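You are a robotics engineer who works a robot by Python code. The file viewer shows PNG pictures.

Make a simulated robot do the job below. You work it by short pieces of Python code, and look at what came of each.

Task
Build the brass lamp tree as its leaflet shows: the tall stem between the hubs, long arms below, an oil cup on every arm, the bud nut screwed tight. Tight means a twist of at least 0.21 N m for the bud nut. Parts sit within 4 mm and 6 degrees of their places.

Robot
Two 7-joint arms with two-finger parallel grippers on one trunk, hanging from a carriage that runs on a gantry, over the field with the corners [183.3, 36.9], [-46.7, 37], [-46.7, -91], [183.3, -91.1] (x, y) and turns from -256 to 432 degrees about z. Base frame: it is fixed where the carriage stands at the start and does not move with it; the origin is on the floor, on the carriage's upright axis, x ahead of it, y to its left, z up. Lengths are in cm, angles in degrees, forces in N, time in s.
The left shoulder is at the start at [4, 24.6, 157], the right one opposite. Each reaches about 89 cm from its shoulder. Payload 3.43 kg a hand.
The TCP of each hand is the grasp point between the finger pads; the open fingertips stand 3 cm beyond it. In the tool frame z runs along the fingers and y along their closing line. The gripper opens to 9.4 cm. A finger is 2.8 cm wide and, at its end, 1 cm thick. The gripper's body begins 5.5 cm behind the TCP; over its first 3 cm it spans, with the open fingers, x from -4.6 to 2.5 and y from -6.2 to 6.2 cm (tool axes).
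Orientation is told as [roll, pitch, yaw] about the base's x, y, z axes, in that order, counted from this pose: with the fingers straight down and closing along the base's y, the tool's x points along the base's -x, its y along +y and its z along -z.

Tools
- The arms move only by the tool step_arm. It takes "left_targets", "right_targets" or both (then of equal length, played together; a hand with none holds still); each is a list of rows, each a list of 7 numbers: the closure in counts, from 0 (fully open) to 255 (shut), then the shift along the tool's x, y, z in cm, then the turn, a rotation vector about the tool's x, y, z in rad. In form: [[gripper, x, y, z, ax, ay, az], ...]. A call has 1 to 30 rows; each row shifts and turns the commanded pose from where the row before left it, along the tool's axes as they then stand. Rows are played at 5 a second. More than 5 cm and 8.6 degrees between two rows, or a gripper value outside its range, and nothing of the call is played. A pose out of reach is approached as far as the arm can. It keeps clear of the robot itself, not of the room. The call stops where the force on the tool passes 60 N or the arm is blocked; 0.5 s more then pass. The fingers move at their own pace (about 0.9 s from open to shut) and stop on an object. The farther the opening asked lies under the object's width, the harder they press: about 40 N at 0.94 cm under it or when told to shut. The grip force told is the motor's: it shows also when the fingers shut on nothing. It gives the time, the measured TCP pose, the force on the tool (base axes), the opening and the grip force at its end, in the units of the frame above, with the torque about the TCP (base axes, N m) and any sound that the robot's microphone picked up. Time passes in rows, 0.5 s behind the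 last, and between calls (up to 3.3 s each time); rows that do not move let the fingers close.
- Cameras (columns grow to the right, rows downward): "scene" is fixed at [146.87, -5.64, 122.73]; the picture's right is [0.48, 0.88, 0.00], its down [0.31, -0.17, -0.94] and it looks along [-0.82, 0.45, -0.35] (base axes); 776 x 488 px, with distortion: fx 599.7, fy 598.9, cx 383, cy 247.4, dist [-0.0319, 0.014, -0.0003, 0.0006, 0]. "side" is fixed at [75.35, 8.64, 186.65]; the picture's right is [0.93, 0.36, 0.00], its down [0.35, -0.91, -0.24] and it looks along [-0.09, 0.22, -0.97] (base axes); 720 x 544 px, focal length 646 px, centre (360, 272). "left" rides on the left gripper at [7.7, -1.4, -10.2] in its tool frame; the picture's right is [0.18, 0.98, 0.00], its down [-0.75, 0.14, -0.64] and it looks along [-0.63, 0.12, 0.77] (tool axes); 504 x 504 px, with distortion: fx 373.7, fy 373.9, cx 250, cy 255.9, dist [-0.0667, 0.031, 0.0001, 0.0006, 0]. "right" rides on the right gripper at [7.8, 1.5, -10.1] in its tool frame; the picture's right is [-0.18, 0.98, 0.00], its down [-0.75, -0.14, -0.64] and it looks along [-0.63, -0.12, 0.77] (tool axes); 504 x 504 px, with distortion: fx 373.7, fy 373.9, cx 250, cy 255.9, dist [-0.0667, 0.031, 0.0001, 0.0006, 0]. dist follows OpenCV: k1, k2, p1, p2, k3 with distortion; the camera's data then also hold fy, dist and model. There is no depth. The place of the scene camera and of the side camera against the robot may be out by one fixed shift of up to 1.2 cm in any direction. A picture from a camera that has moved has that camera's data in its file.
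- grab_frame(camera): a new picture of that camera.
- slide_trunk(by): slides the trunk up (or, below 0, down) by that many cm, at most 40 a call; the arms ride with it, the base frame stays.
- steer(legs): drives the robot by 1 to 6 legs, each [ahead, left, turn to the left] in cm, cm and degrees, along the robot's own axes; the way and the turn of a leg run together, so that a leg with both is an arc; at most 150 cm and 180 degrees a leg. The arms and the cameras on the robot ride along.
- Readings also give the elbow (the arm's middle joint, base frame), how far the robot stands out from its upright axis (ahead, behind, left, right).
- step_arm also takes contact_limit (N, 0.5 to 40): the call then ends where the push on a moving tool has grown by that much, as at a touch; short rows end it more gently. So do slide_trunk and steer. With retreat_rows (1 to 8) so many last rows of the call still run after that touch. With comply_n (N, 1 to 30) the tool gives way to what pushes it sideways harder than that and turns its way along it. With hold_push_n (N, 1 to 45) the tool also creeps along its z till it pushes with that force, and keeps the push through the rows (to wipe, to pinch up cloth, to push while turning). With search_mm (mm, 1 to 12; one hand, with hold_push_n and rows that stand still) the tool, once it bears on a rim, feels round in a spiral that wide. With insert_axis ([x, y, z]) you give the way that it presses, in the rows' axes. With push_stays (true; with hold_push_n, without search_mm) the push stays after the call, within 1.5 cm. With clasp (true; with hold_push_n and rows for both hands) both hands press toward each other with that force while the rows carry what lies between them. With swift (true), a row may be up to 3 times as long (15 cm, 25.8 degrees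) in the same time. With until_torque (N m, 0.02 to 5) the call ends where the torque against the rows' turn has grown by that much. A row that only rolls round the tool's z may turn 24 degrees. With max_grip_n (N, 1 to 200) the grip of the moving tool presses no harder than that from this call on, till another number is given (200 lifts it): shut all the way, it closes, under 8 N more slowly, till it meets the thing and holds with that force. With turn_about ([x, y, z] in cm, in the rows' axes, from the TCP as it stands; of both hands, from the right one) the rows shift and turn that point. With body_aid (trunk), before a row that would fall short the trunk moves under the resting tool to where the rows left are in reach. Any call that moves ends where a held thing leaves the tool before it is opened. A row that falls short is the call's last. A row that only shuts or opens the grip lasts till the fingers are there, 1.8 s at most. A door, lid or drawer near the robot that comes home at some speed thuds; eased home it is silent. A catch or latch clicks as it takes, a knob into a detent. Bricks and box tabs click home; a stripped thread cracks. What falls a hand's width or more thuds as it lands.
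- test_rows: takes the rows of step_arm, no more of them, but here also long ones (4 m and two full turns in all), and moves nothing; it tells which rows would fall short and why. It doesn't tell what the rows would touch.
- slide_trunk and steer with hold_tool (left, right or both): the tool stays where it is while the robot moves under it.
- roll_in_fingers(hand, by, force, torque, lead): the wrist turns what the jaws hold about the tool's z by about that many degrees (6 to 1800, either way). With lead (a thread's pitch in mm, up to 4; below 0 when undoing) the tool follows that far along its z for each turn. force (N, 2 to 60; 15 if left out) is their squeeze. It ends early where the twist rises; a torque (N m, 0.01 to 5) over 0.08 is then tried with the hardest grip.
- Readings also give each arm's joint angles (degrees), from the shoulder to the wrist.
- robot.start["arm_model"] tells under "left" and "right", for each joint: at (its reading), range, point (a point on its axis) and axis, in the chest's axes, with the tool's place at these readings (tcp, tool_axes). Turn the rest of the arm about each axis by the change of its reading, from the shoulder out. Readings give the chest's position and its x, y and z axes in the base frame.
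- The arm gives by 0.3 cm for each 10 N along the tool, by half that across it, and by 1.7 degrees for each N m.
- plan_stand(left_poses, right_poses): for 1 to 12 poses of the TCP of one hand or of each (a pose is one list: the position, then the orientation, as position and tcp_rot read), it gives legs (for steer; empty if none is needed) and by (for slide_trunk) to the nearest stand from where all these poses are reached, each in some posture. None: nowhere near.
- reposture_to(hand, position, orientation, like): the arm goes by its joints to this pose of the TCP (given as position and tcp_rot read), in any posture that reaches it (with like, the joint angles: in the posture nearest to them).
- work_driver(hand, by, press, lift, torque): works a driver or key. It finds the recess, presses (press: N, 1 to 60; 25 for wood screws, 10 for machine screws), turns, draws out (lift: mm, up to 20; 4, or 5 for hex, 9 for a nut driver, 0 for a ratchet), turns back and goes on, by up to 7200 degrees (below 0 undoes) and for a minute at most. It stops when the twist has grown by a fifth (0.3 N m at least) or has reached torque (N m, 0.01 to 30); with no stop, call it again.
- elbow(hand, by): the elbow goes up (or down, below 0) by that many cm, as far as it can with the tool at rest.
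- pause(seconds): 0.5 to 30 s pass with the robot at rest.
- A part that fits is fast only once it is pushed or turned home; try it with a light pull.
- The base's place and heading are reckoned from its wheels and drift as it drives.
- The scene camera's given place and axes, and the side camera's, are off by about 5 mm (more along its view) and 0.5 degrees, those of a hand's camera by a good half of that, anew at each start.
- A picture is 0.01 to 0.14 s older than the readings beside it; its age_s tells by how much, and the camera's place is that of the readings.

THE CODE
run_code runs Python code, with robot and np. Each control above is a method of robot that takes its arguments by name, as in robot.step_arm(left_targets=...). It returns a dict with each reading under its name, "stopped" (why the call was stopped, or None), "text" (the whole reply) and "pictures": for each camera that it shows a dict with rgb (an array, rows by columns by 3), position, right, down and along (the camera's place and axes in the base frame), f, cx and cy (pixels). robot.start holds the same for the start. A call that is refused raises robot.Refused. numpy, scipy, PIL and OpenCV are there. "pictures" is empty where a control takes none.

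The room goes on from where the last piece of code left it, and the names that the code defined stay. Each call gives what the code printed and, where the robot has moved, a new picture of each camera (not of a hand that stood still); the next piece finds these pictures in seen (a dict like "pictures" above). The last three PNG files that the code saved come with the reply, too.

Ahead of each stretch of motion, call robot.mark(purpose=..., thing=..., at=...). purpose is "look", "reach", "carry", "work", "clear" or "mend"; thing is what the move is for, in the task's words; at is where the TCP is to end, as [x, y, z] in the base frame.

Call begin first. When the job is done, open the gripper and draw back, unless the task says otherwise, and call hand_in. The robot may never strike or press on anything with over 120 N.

Request:
begin()

```text
The code runs in /workdir/runs/start0.
time: 0.0
left_position: [27.88, 27.59, 110.34]
left_tcp_rot: [0.0, 0.1, 0.0]
left_ft_force: [-0.1, -0.9, 0.5]
left_ft_torque: [-0.03, -0.01, -0.02]
left_grip_width: 9.39
left_finger_force: 0.1
left_joint angles: [-25.8, -1.2, 4.4, 127.2, 4.4, -101.4, -8.8]
left_elbow: [-7.92, 24.05, 125.11]
right_position: [53.67, 2.38, 109.44]
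right_tcp_rot: [0.0, 0.0, 0.0]
right_ft_force: [0.6, 0.5, 0.1]
right_ft_torque: [0.0, 0.0, 0.0]
right_grip_width: 9.39
right_finger_force: 0.1
right_joint angles: [28.2, -14.4, -24.7, 61.4, -1.2, -92.8, 29.5]
right_elbow: [22.02, -14.92, 129.67]
trunk travel left (down, up): [-72.3, 5.8]
robot x, y, heading: [0.15, -0.01, -0.1]
stands out: [58.9, 14.2, 33.7, 31.6]
chest position: [-0.03, -0.18, 157.02]
chest axes: [[1.0, 0.0, 0.0], [0.0, 1.0, 0.0], [0.0, 0.0, 1.0]]
at 0 s; pictures: scene, right, left, side
```

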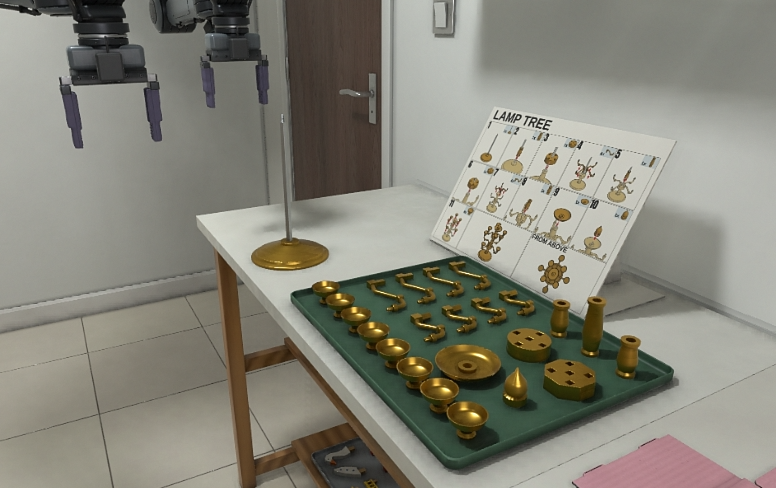

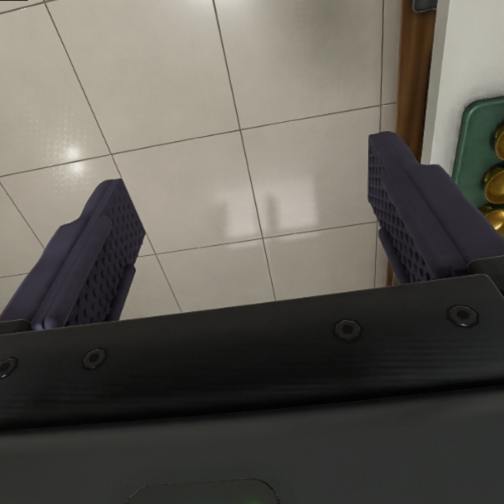

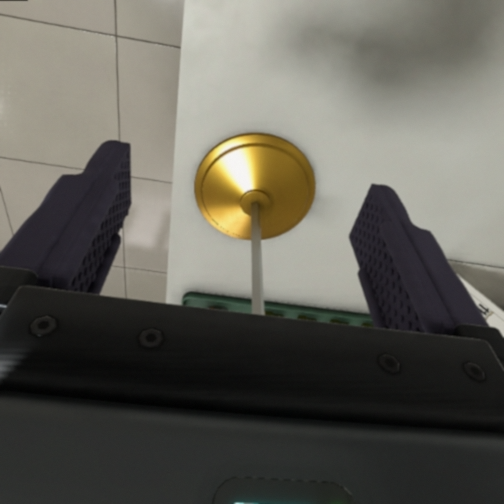

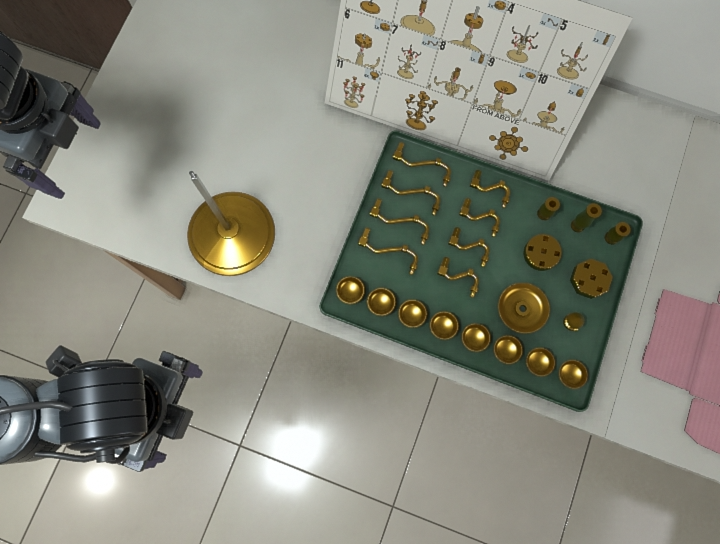

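```python
import numpy as np, cv2
from PIL import Image
print(robot.start.keys())
print(robot.start['arm_model'])
P=robot.start['pictures']
for k,v in P.items():
    print(k,{a:(b if a!='rgb' else b.shape) for a,b in v.items()})
def crop(rgb,box,s,name):
    im=Image.fromarray(rgb).crop(box)
    im=im.resize((int(im.width*s),int(im.height*s)),Image.LANCZOS); im.save(name)
crop(P['scene']['rgb'],(420,95,690,320),5,'a.png')
crop(P['side']['rgb'],(315,0,645,190),4,'b.png')
crop(P['side']['rgb'],(310,120,650,420),4,'c.png')
```

```text
dict_keys(['stopped', 'text', 'time', 'left_position', 'left_tcp_rot', 'left_ft_force', 'left_ft_torque', 'left_grip_width', 'left_finger_force', 'left_joint angles', 'left_elbow', 'right_position', 'right_tcp_rot', 'right_ft_force', 'right_ft_torque', 'right_grip_width', 'right_finger_force', 'right_joint angles', 'right_elbow', 'trunk travel left (down, up)', 'robot x, y, heading', 'stands out', 'chest position', 'chest axes', 'pictures', 'arm_model'])
{'left': {'at': [-25.8, -1.17, 4.42, 127.18, 4.42, -101.4, -8.82], 'range': [[-66.0, 170.0], [-23.0, 147.0], [-147.0, 147.0], [2.0, 144.0], [-84.0, 84.0], [-115.0, 115.0], [-172.0, 172.0]], 'point': [[4.0, 17.32, 0.0], [4.0, 24.62, 0.0], [-0.42, 24.41, -9.15], [-7.94, 24.17, -31.86], [20.34, 26.35, -29.34], [27.91, 27.53, -27.8], [27.91, 27.52, -33.3]], 'axis': [[0.0, -1.0, 0.0], [0.9003, 0.0, -0.4352], [0.4351, 0.0204, 0.9001], [0.0783, -0.9968, -0.0152], [-0.1953, -0.0303, 0.9803], [0.1534, -0.9882, 0.0], [0.0, 0.0, 1.0]], 'slides': [False, False, False, False, False, False, False], 'tcp': [27.91, 27.52, -46.8], 'tool_axes': [[-1.0, 0.0, 0.0], [0.0, 1.0, 0.0], [0.0, 0.0, -1.0]]}, 'right': {'at': [28.24, -14.38, -24.71, 61.38, -1.17, -92.79, 29.53], 'range': [[-66.0, 170.0], [-23.0, 147.0],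 [-147.0, 147.0], [2.0, 144.0], [-84.0, 84.0], [-115.0, 115.0], [-172.0, 172.0]], 'point': [[4.0, -17.32, 0.0], [4.0, -24.62, 0.0], [8.66, -22.09, -8.67], [21.88, -14.94, -27.28], [46.89, -1.44, -29.03], [53.68, 2.41, -28.64], [53.68, 2.41, -34.14]], 'axis': [[0.0, -1.0, 0.0], [-0.881, 0.0, -0.4731], [0.4583, 0.2483, -0.8534], [0.475, -0.88, -0.0009], [0.0424, 0.024, -0.9988], [0.4929, -0.8701, 0.0001], [0.0, 0.0, -1.0]], 'slides': [False, False, False, False, False, False, False], 'tcp': [53.68, 2.41, -47.64], 'tool_axes': [[-1.0, 0.0, 0.0], [0.0, 1.0, 0.0], [0.0, 0.0, -1.0]]}}
scene {'position': array([146.87,  -5.64, 122.73]), 'right': array([0.4817, 0.8764, 0.    ]), 'down': array([ 0.3061, -0.1682, -0.937 ]), 'along': array([-0.8212,  0.4513, -0.3493]), 'f': 599.7, 'cx': 383.0, 'cy': 247.4, 'fy': 598.9, 'dist': array([-0.0319,  0.014 , -0.0003,  0.0006,  0.    ]), 'model': 'radial', 'age_s': 0.034, 'rgb': (488, 776, 3)}
right {'position': array([ 45.9 ,   3.93, 119.41]), 'right': array([0.1838, 0.983 , 0.0011]), 'down': array([ 0.7534, -0.1416,  0.6422]), 'along': array([ 0.6314, -0.1172, -0.7666]), 'f': 373.7, 'cx': 250.0, 'cy': 255.9, 'fy': 373.9, 'dist': array([-0.0667,  0.031 ,  0.0001,  0.0006,  0.    ]), 'model': 'radial', 'age_s': 0.038, 'rgb': (504, 504, 3)}
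left {'position': array([ 20.25,  26.06, 120.36]), 'right': array([-1.848e-01,  9.828e-01,  3.000e-04]), 'down': array([0.7537, 0.1415, 0.6418]), 'along': array([ 0.6308,  0.1188, -0.7668]), 'f': 373.7, 'cx': 250.0, 'cy': 255.9, 'fy': 373.9, 'dist': array([-0.0667,  0.031 ,  0.0001,  0.0006,  0.    ]), 'model': 'radial', 'age_s': 0.023, 'rgb': (504, 504, 3)}
side {'position': array([ 75.35,   8.64, 186.65]), 'right': array([0.9343, 0.3565, 0.    ]), 'down': array([ 0.3463, -0.9074, -0.2383]), 'along': array([-0.085 ,  0.2227, -0.9712]), 'f': 645.8, 'cx': 360.0, 'cy': 272.0, 'age_s': 0.036, 'rgb': (544, 720, 3)}
at 0 s; pictures: a.png, b.png, c.png
```

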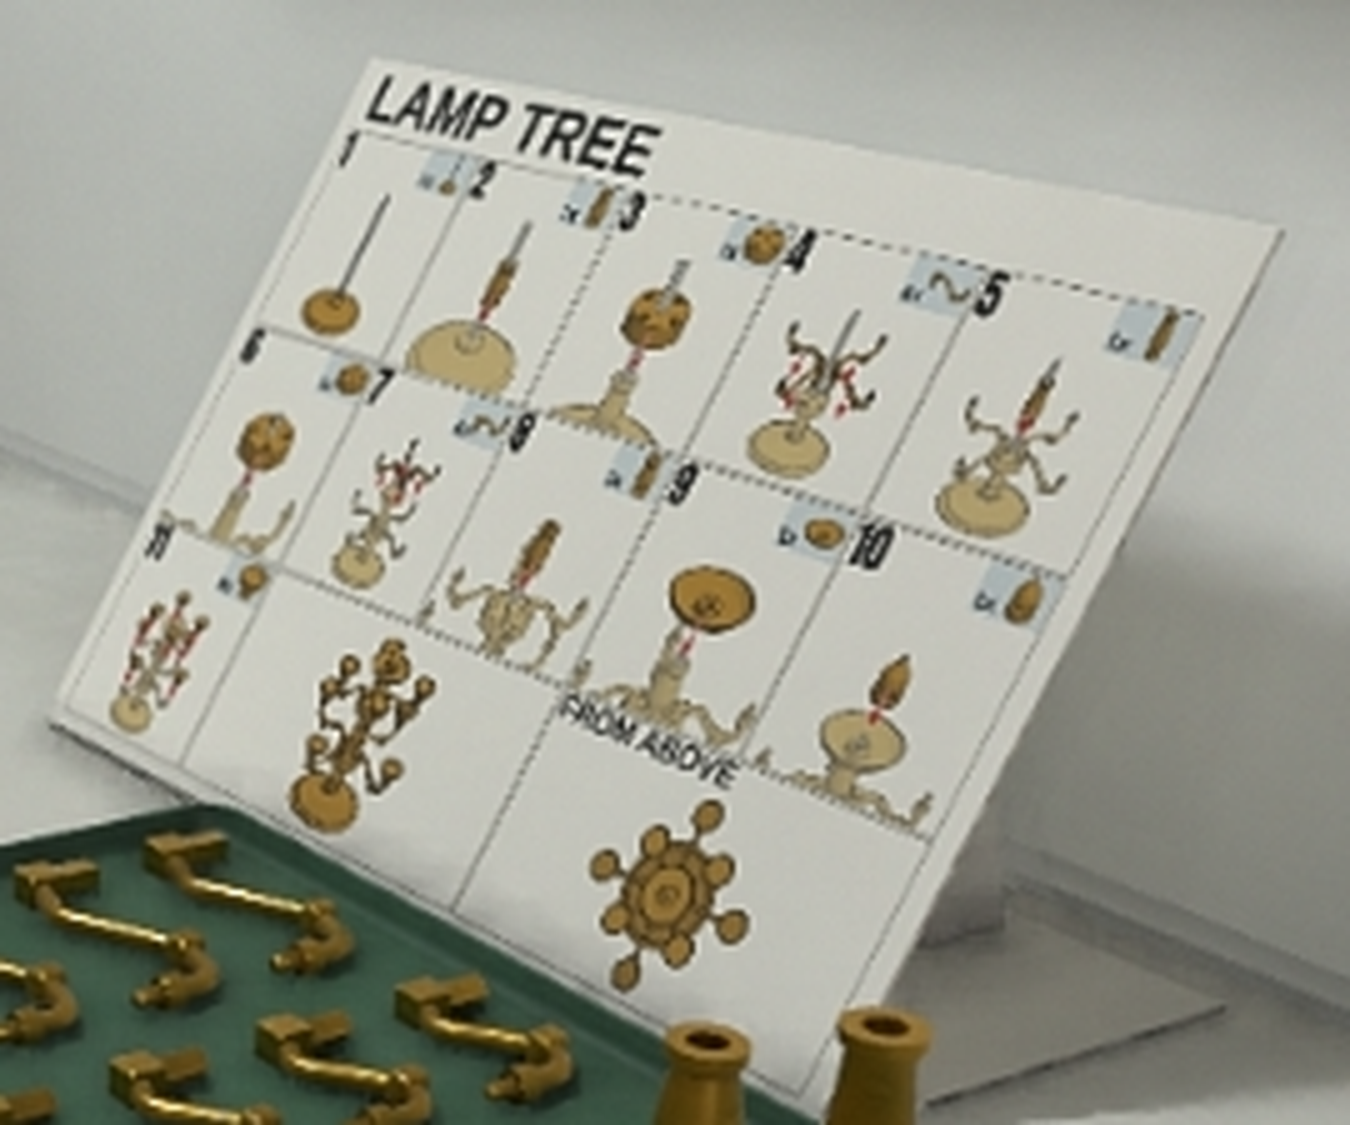

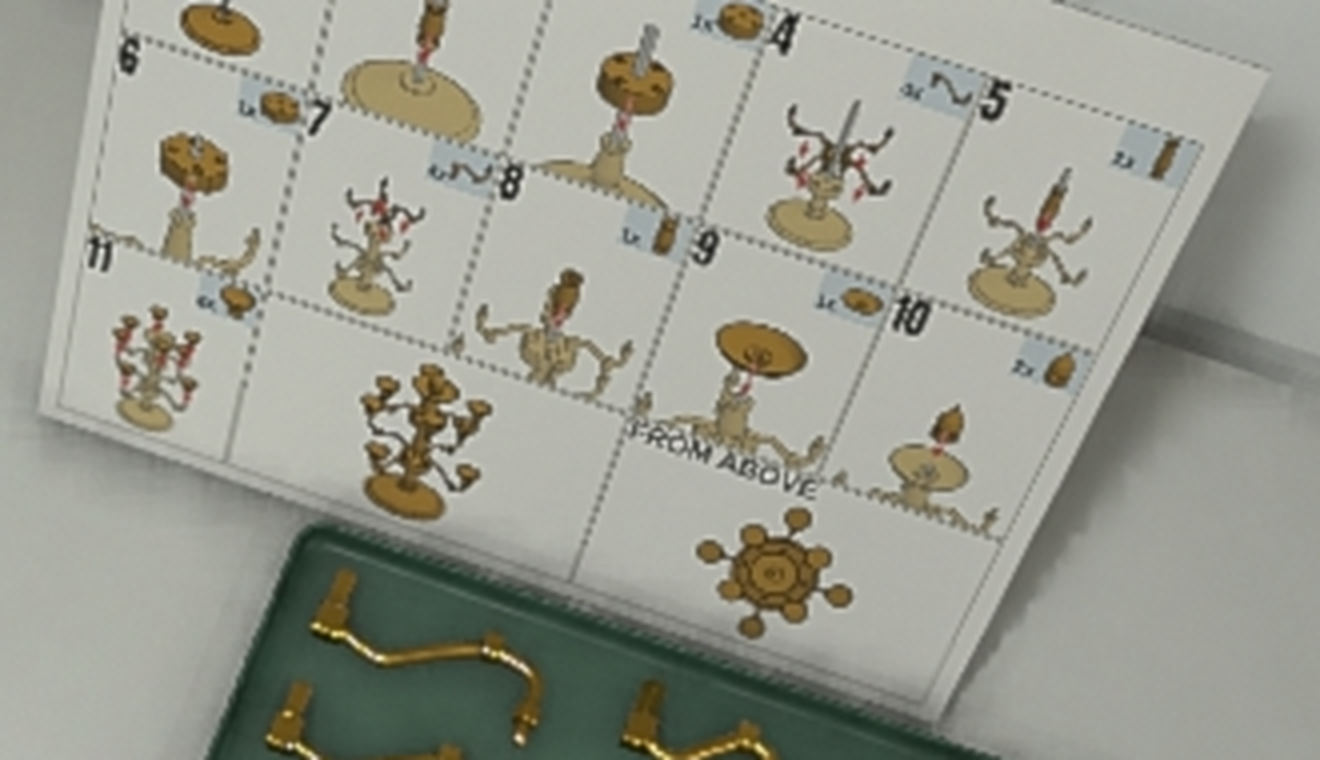

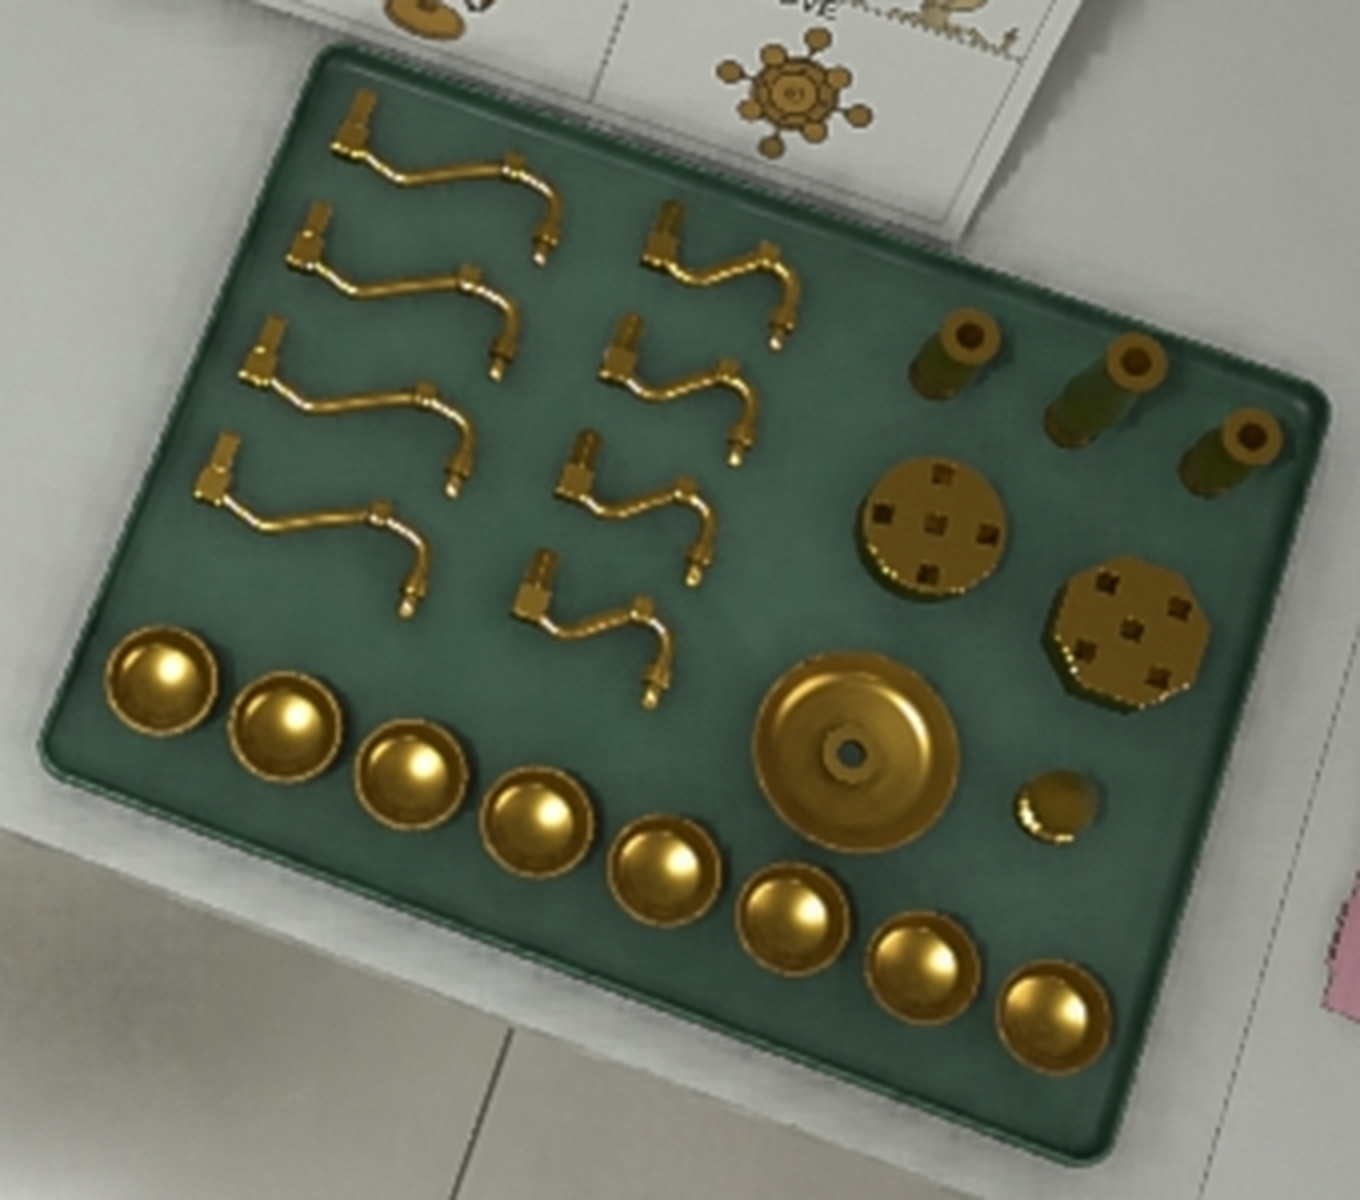

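```python
def grab(cam,n=1):
    acc=None
    for i in range(n):
        r=robot.grab_frame(camera=cam)
        p=r['pictures'][cam]
        acc=p['rgb'].astype(float) if acc is None else acc+p['rgb']
    p=dict(p); p['rgb']=(acc/n).clip(0,255).astype(np.uint8)
    return p
r=robot.grab_frame(camera='scene'); print(r['text'])
S0=grab('scene',8); D0=grab('side',8); L0=grab('left',4)
def crop(rgb,box,s,name,grid=0,gam=1.0):
    from PIL import ImageDraw
    if isinstance(rgb,dict): rgb=rgb['rgb']
    if gam!=1: rgb=(255*(rgb/255.)**gam).astype(np.uint8)
    im=Image.fromarray(rgb).crop(box)
    im=im.resize((int(im.width*s),int(im.height*s)),Image.BICUBIC)
    if grid:
        d=ImageDraw.Draw(im)
        for x in range((box[0]//grid+1)*grid,box[2],grid):
            X=(x-box[0]+.5)*s; d.line([(X,0),(X,8)],fill=(255,0,0)); d.text((X+2,8),str(x),fill=(255,0,0))
            for y in range((box[1]//grid+1)*grid,box[3],grid):
                Y=(y-box[1]+.5)*s; d.line([(X-2,Y),(X+2,Y)],fill=(255,0,255)); d.line([(X,Y-2),(X,Y+2)],fill=(255,0,255))
        for y in range((box[1]//grid+1)*grid,box[3],grid):
            Y=(y-box[1]+.5)*s; d.line([(0,Y),(8,Y)],fill=(255,0,0)); d.text((10,Y-5),str(y),fill=(255,0,0))
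    if name: im.save(name)
    return im
crop(S0,(420,280,660,450),6,'a.png',20,0.8)
crop(S0,(300,245,550,365),6,'b.png',20,0.8)
crop(S0,(230,100,350,280),6,'c.png',20,0.8)
```

```text
taken
at 0 s; pictures: a.png, b.png, c.png
```

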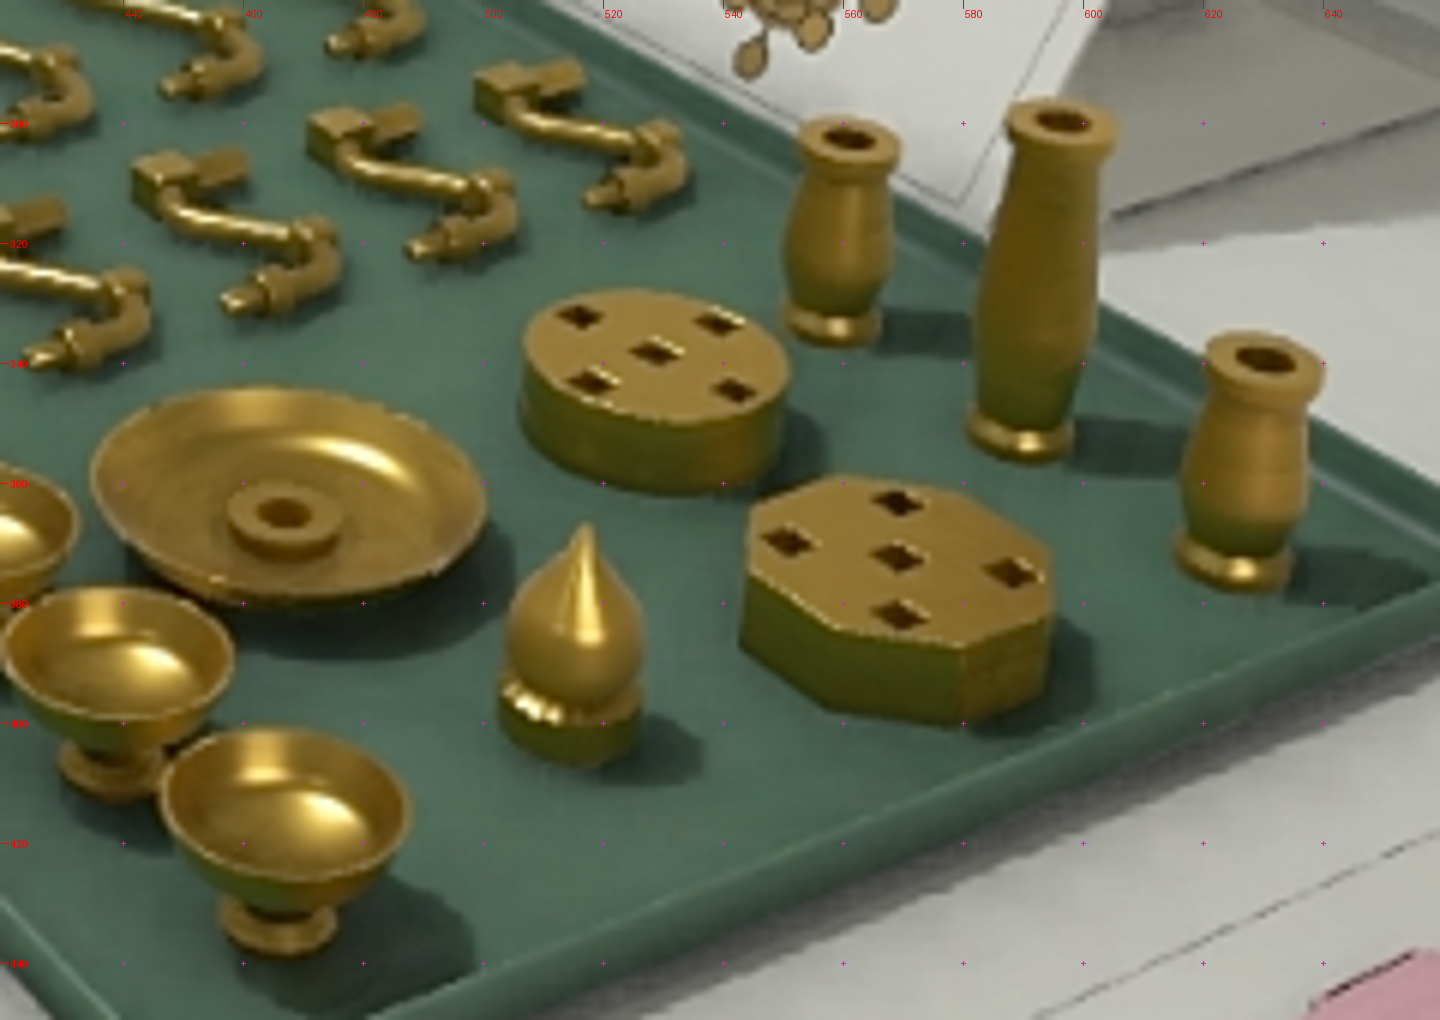

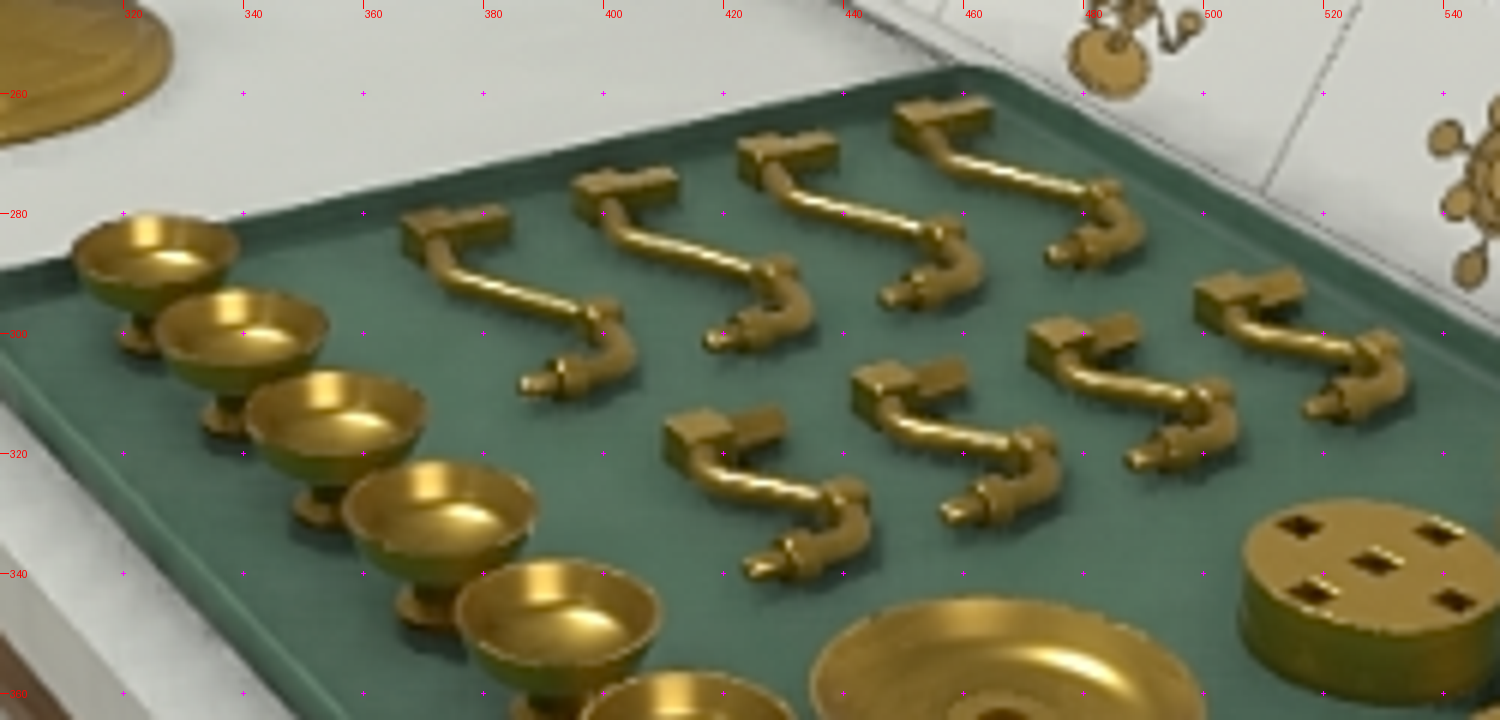

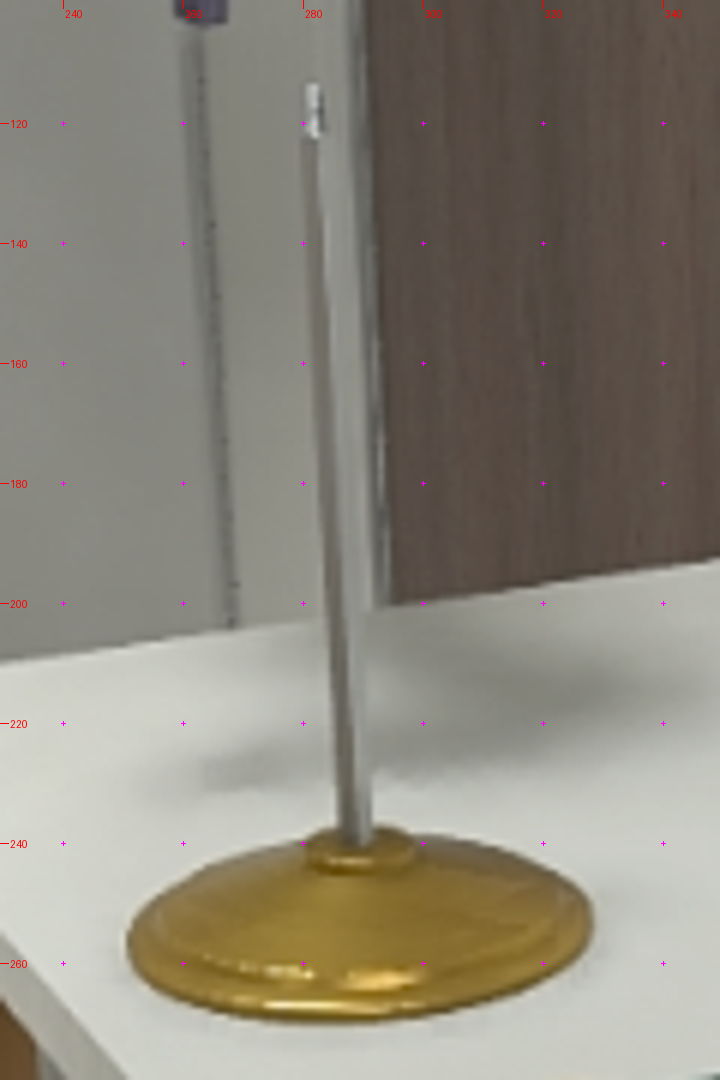

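```python
def ray(p,uv):
    u,v=uv
    K=np.array([[p['f'],0,p['cx']],[0,p.get('fy',p['f']),p['cy']],[0,0,1.]])
    d=np.array(p.get('dist',np.zeros(5)),float)
    x,y=cv2.undistortPoints(np.array([[[u,v]]],float),K,d)[0,0]
    r=np.array(p['along'])+x*np.array(p['right'])+y*np.array(p['down'])
    return np.array(p['position'],float),r/np.linalg.norm(r)
def proj(p,X):
    X=np.atleast_2d(np.array(X,float))-p['position']
    c=np.stack([X@p['right'],X@p['down'],X@p['along']],1)
    x=c[:,0]/c[:,2]; y=c[:,1]/c[:,2]
    k1,k2,p1,p2,k3=p.get('dist',np.zeros(5))
    r2=x*x+y*y; f=1+k1*r2+k2*r2*r2+k3*r2**3
    xd=x*f+2*p1*x*y+p2*(r2+2*x*x); yd=y*f+p1*(r2+2*y*y)+2*p2*x*y
    o=np.stack([p['f']*xd+p['cx'],p.get('fy',p['f'])*yd+p['cy']],1)
    return o[0] if len(o)==1 else o
def onz(p,uv,z):
    o,d=ray(p,uv); return o+d*(z-o[2])/d[2]
def tri(*obs):
    A=np.zeros((3,3)); b=np.zeros(3); R=[]
    for p,uv in obs:
        o,d=ray(p,uv); M=np.eye(3)-np.outer(d,d); A+=M; b+=M@o; R.append((o,M))
    X=np.linalg.solve(A,b)
    return X,[round(float(np.linalg.norm(M@(X-o))),2) for o,M in R]
np.set_printoptions(precision=2,suppress=True,linewidth=160)
crop(D0,(490,185,645,345),8,'a.png',10,0.8)
crop(D0,(350,135,520,305),8,'b.png',10,0.8)
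crop(D0,(175,160,285,285),8,'c.png',10,0.8)
```

```text
at 0 s; pictures: a.png, b.png, c.png
```

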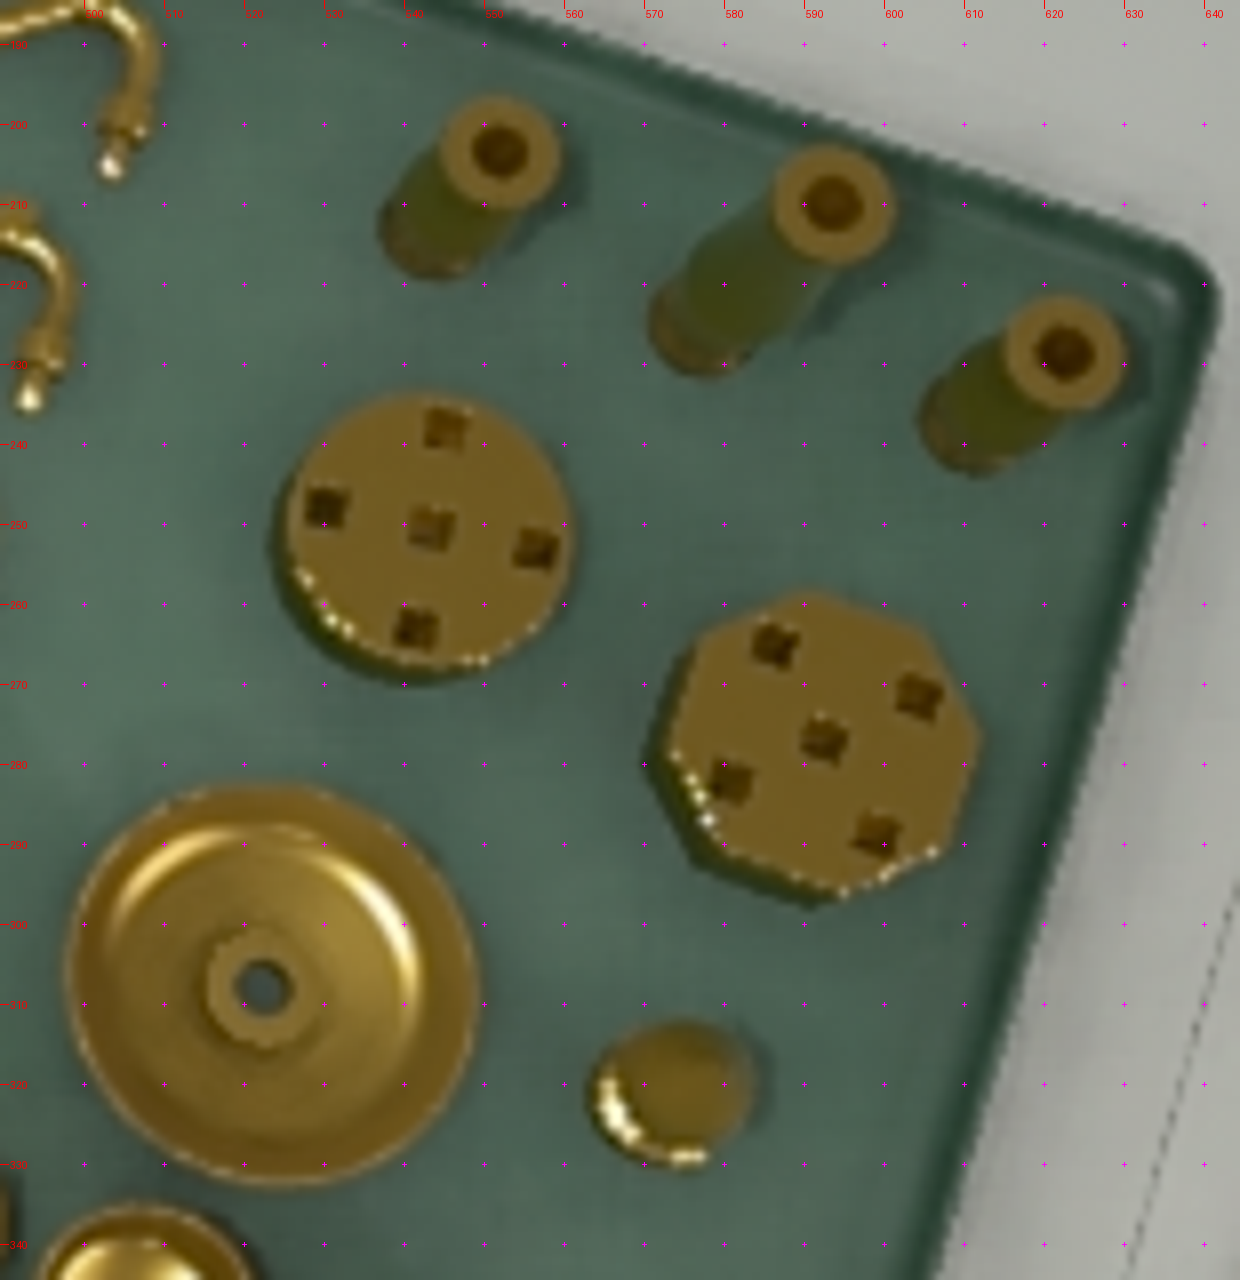

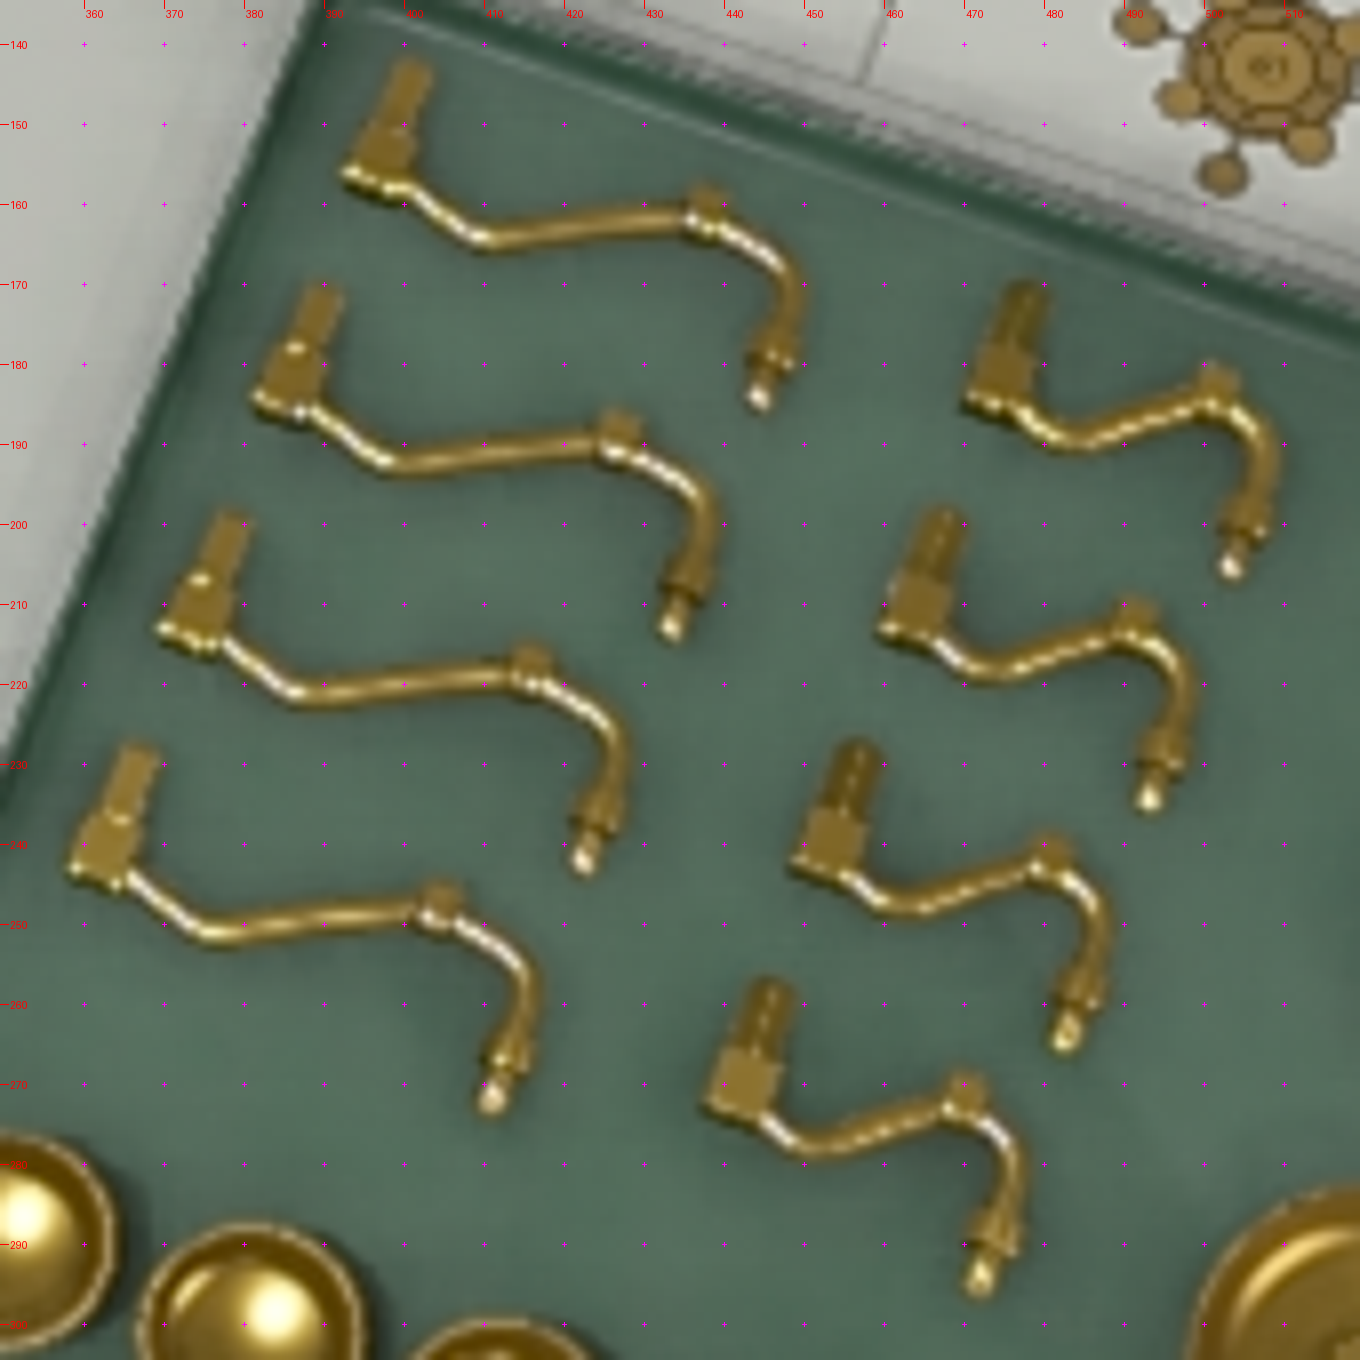

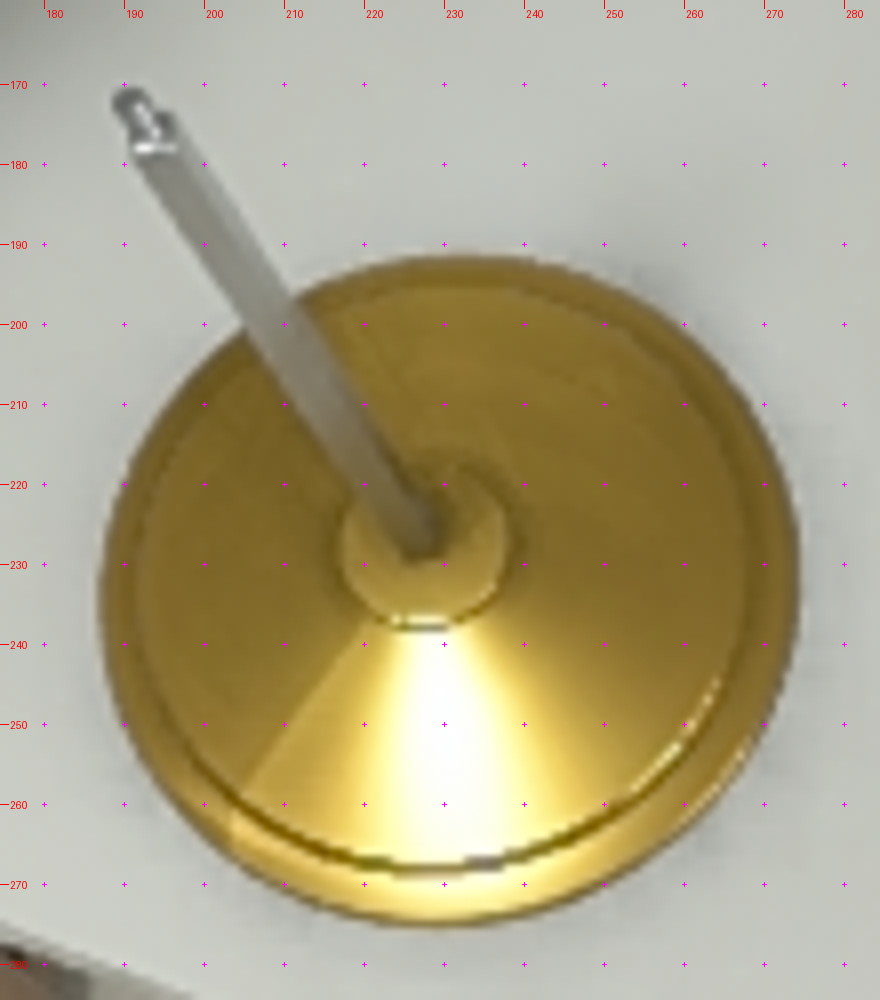

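```python
def px(box,s,X,Y): return (box[0]+X/s-.5, box[1]+Y/s-.5)
sa=lambda X,Y:px((420,280),6,X,Y); sb=lambda X,Y:px((300,245),6,X,Y); sc=lambda X,Y:px((230,100),6,X,Y)
da=lambda X,Y:px((490,185),8,X,Y); db=lambda X,Y:px((350,135),8,X,Y); dc=lambda X,Y:px((175,160),8,X,Y)
F={'stem1':(sa(848,138),da(500,152)),'stemT':(sa(1062,121),da(832,203)),'stem2':(sa(1264,359),da(1064,352)),
'hubR':(sa(656,352),da(431,528)),'hR+y':(sa(718,322),da(445,429)),'hR-x':(sa(579,316),da(326,508)),'hR+x':(sa(733,390),da(536,549)),'hR-y':(sa(592,383),da(416,629)),
'hubO':(sa(898,556),da(824,741)),'hO1':(sa(897,501),da(775,646)),'hO2':(sa(1011,573),da(918,697)),'hO3':(sa(899,614),da(877,836)),'hO4':(sa(787,541),da(730,783)),
'dishboss':(sa(285,512),da(264,986)),'dishrim':(sa(288,490),da(272,986)),
'rodtop':(sc(314,84),dc(129,102)),'rodbase':(sc(358,843),dc(424,540)),
'L1pin':(sb(524,384),db(490,1108)),'L4pin':(sb(1050,254),db(757,404)),'S1pin':(sb(748,568),db(978,1290)),'S4pin':(sb(1308,408),db(1229,574)),
'L1blk':(sb(428,217),db(106,853)),'S1blk':(sb(698,420),db(745,1079)),'S4blk':(sb(1226,283),db(1003,376)),'L4blk':(sb(920,108),db(384,157)),
}
T={}
for k,(a,b) in F.items():
    T[k],e=tri((S0,a),(D0,b)); print(k,T[k],e)
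crop(L0,(170,110,340,330),6,'a.png',10,0.8)
crop(D0,(325,265,600,400),5,'b.png',10,0.8)
```

```text
stem1 [91.83 53.69 85.83] [0.26, 0.26]
stemT [97.86 53.73 88.77] [0.24, 0.24]
stem2 [103.87  53.72  85.75] [0.23, 0.23]
hubR [93.43 46.63 82.76] [0.23, 0.23]
hR+y [93.07 48.8  82.78] [0.22, 0.22]
hR-x [91.25 46.25 82.75] [0.24, 0.24]
hR+x [95.59 46.96 82.77] [0.24, 0.24]
hR-y [93.78 44.44 82.73] [0.22, 0.22]
hubO [102.36  45.17  82.74] [0.21, 0.21]
hO1 [100.82  46.72  82.77] [0.24, 0.24]
hO2 [103.92  46.77  82.7 ] [0.22, 0.22]
hO3 [103.93  43.62  82.73] [0.21, 0.21]
hO4 [100.8   43.62  82.72] [0.22, 0.22]
dishboss [93.31 36.42 81.53] [0.23, 0.23]
dishrim [93.39 36.37 82.12] [0.19, 0.19]
rodtop [ 42.94  31.1  107.85] [0.26, 0.26]
rodbase [42.82 31.25 83.71] [0.34, 0.34]
L1pin [74.06 35.35 81.56] [0.27, 0.27]
L4pin [74.1  52.12 81.64] [0.29, 0.29]
S1pin [84.83 35.33 81.46] [0.27, 0.27]
S4pin [84.85 52.14 81.56] [0.25, 0.25]
L1blk [64.64 37.51 82.19] [0.27, 0.27]
S1blk [78.8  37.68 82.07] [0.29, 0.29]
S4blk [78.85 54.42 82.15] [0.29, 0.29]
L4blk [64.65 54.35 82.28] [0.32, 0.32]
at 0 s; pictures: a.png, b.png
```

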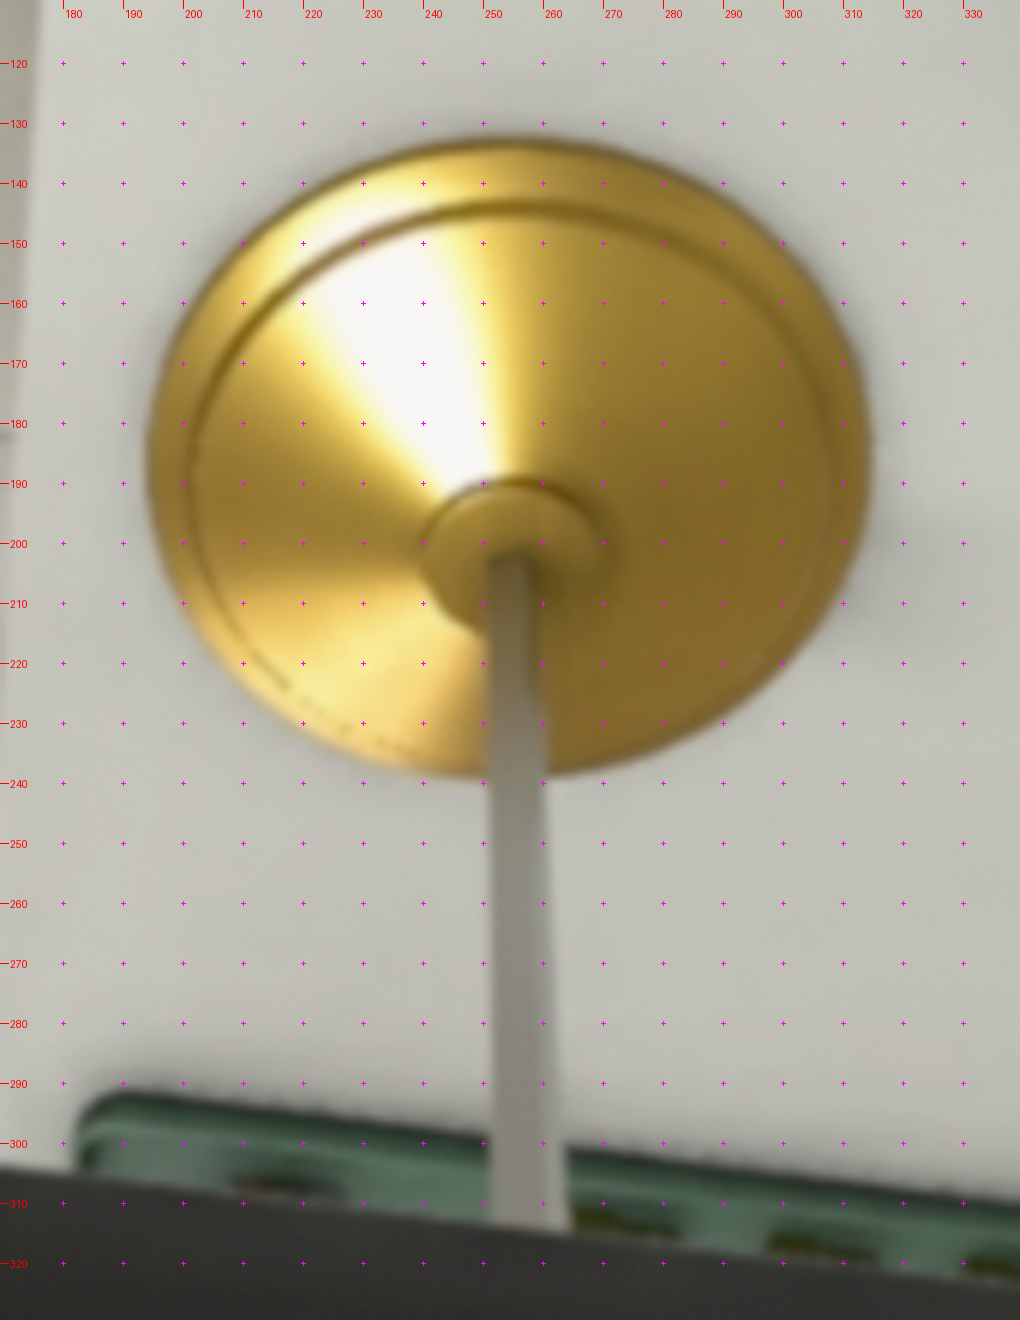

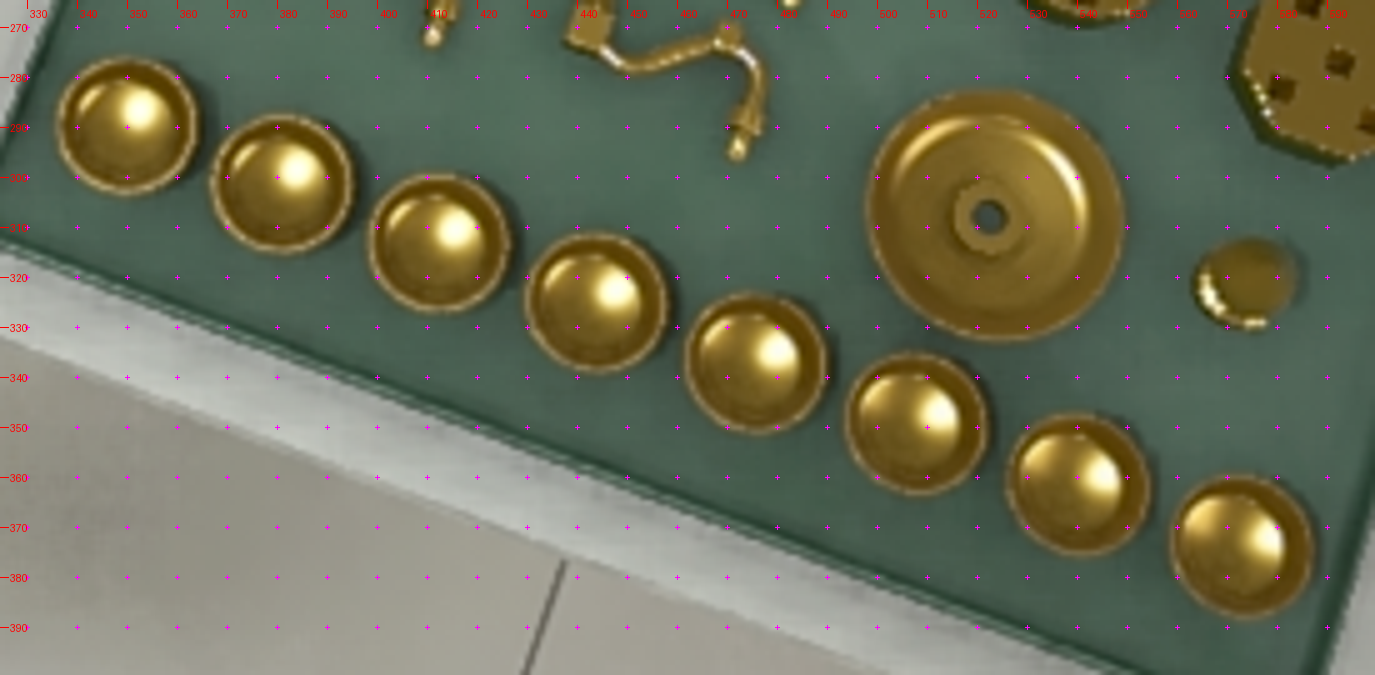

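```python
def ortho(p,x0,x1,y0,y1,z,s,name,gam=0.8,step=1):
    from PIL import ImageDraw
    xs=x0+(np.arange(int((x1-x0)*s))+.5)/s; ys=y1-(np.arange(int((y1-y0)*s))+.5)/s
    X,Y=np.meshgrid(xs,ys); uv=proj(p,np.stack([X.ravel(),Y.ravel(),np.full(X.size,z)],1)).astype(np.float32)
    im=cv2.remap(p['rgb'],uv[:,0].reshape(X.shape),uv[:,1].reshape(X.shape),cv2.INTER_CUBIC)
    im=Image.fromarray((255*(im/255.)**gam).astype(np.uint8)); d=ImageDraw.Draw(im)
    for x in np.arange(np.ceil(x0),x1,step):
        d.text(((x-x0)*s+2,2),'%g'%x,fill=(255,0,0))
        for y in np.arange(np.ceil(y0),y1,step):
            a,b=(x-x0)*s,(y1-y)*s; d.line([(a-2,b),(a+2,b)],fill=(255,0,255)); d.line([(a,b-2),(a,b+2)],fill=(255,0,255))
    for y in np.arange(np.ceil(y0),y1,step): d.text((2,(y1-y)*s-5),'%g'%y,fill=(255,0,0))
    if name: im.save(name)
    return im
ortho(D0,62,88,33,47,81.6,55,'a.png')
crop(S0,(40,20,290,160),6,'b.png',10,0.7)
a=crop(D0,(0,70,120,210),6,None,10,0.7); b=crop(D0,(110,340,230,480),6,None,10,0.7)
def hcat(ims,name):
    W=sum(i.width for i in ims); H=max(i.height for i in ims); o=Image.new('RGB',(W,H)); x=0
    for i in ims: o.paste(i,(x,0)); x+=i.width
    o.save(name)
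hcat([a,b],'c.png')
print(tri((L0,(254.5,203)),(D0,F['rodbase'][1])),tri((L0,(254.5,203)),(S0,F['rodbase'][0])))
for n,c in (('L',[27.88,27.59,110.34]),('R',[53.67,2.38,109.44])):
    for s in(-1,1):
        X=np.array(c)+[0,s*5.0,-3]; print(n,s,proj(S0,X),proj(D0,X))
```

```text
(array([42.8 , 31.23, 83.43]), [0.41, 0.41]) (array([42.63, 30.87, 83.62]), [0.08, 0.08])
L -1 [215.09 109.64] [ 57.86 193.76]
L 1 [264.73 106.31] [ 92.3  127.95]
R -1 [ 82.55 149.5 ] [157.07 454.48]
R 1 [156.4  142.89] [191.73 375.62]
at 0 s; pictures: a.png, b.png, c.png
```

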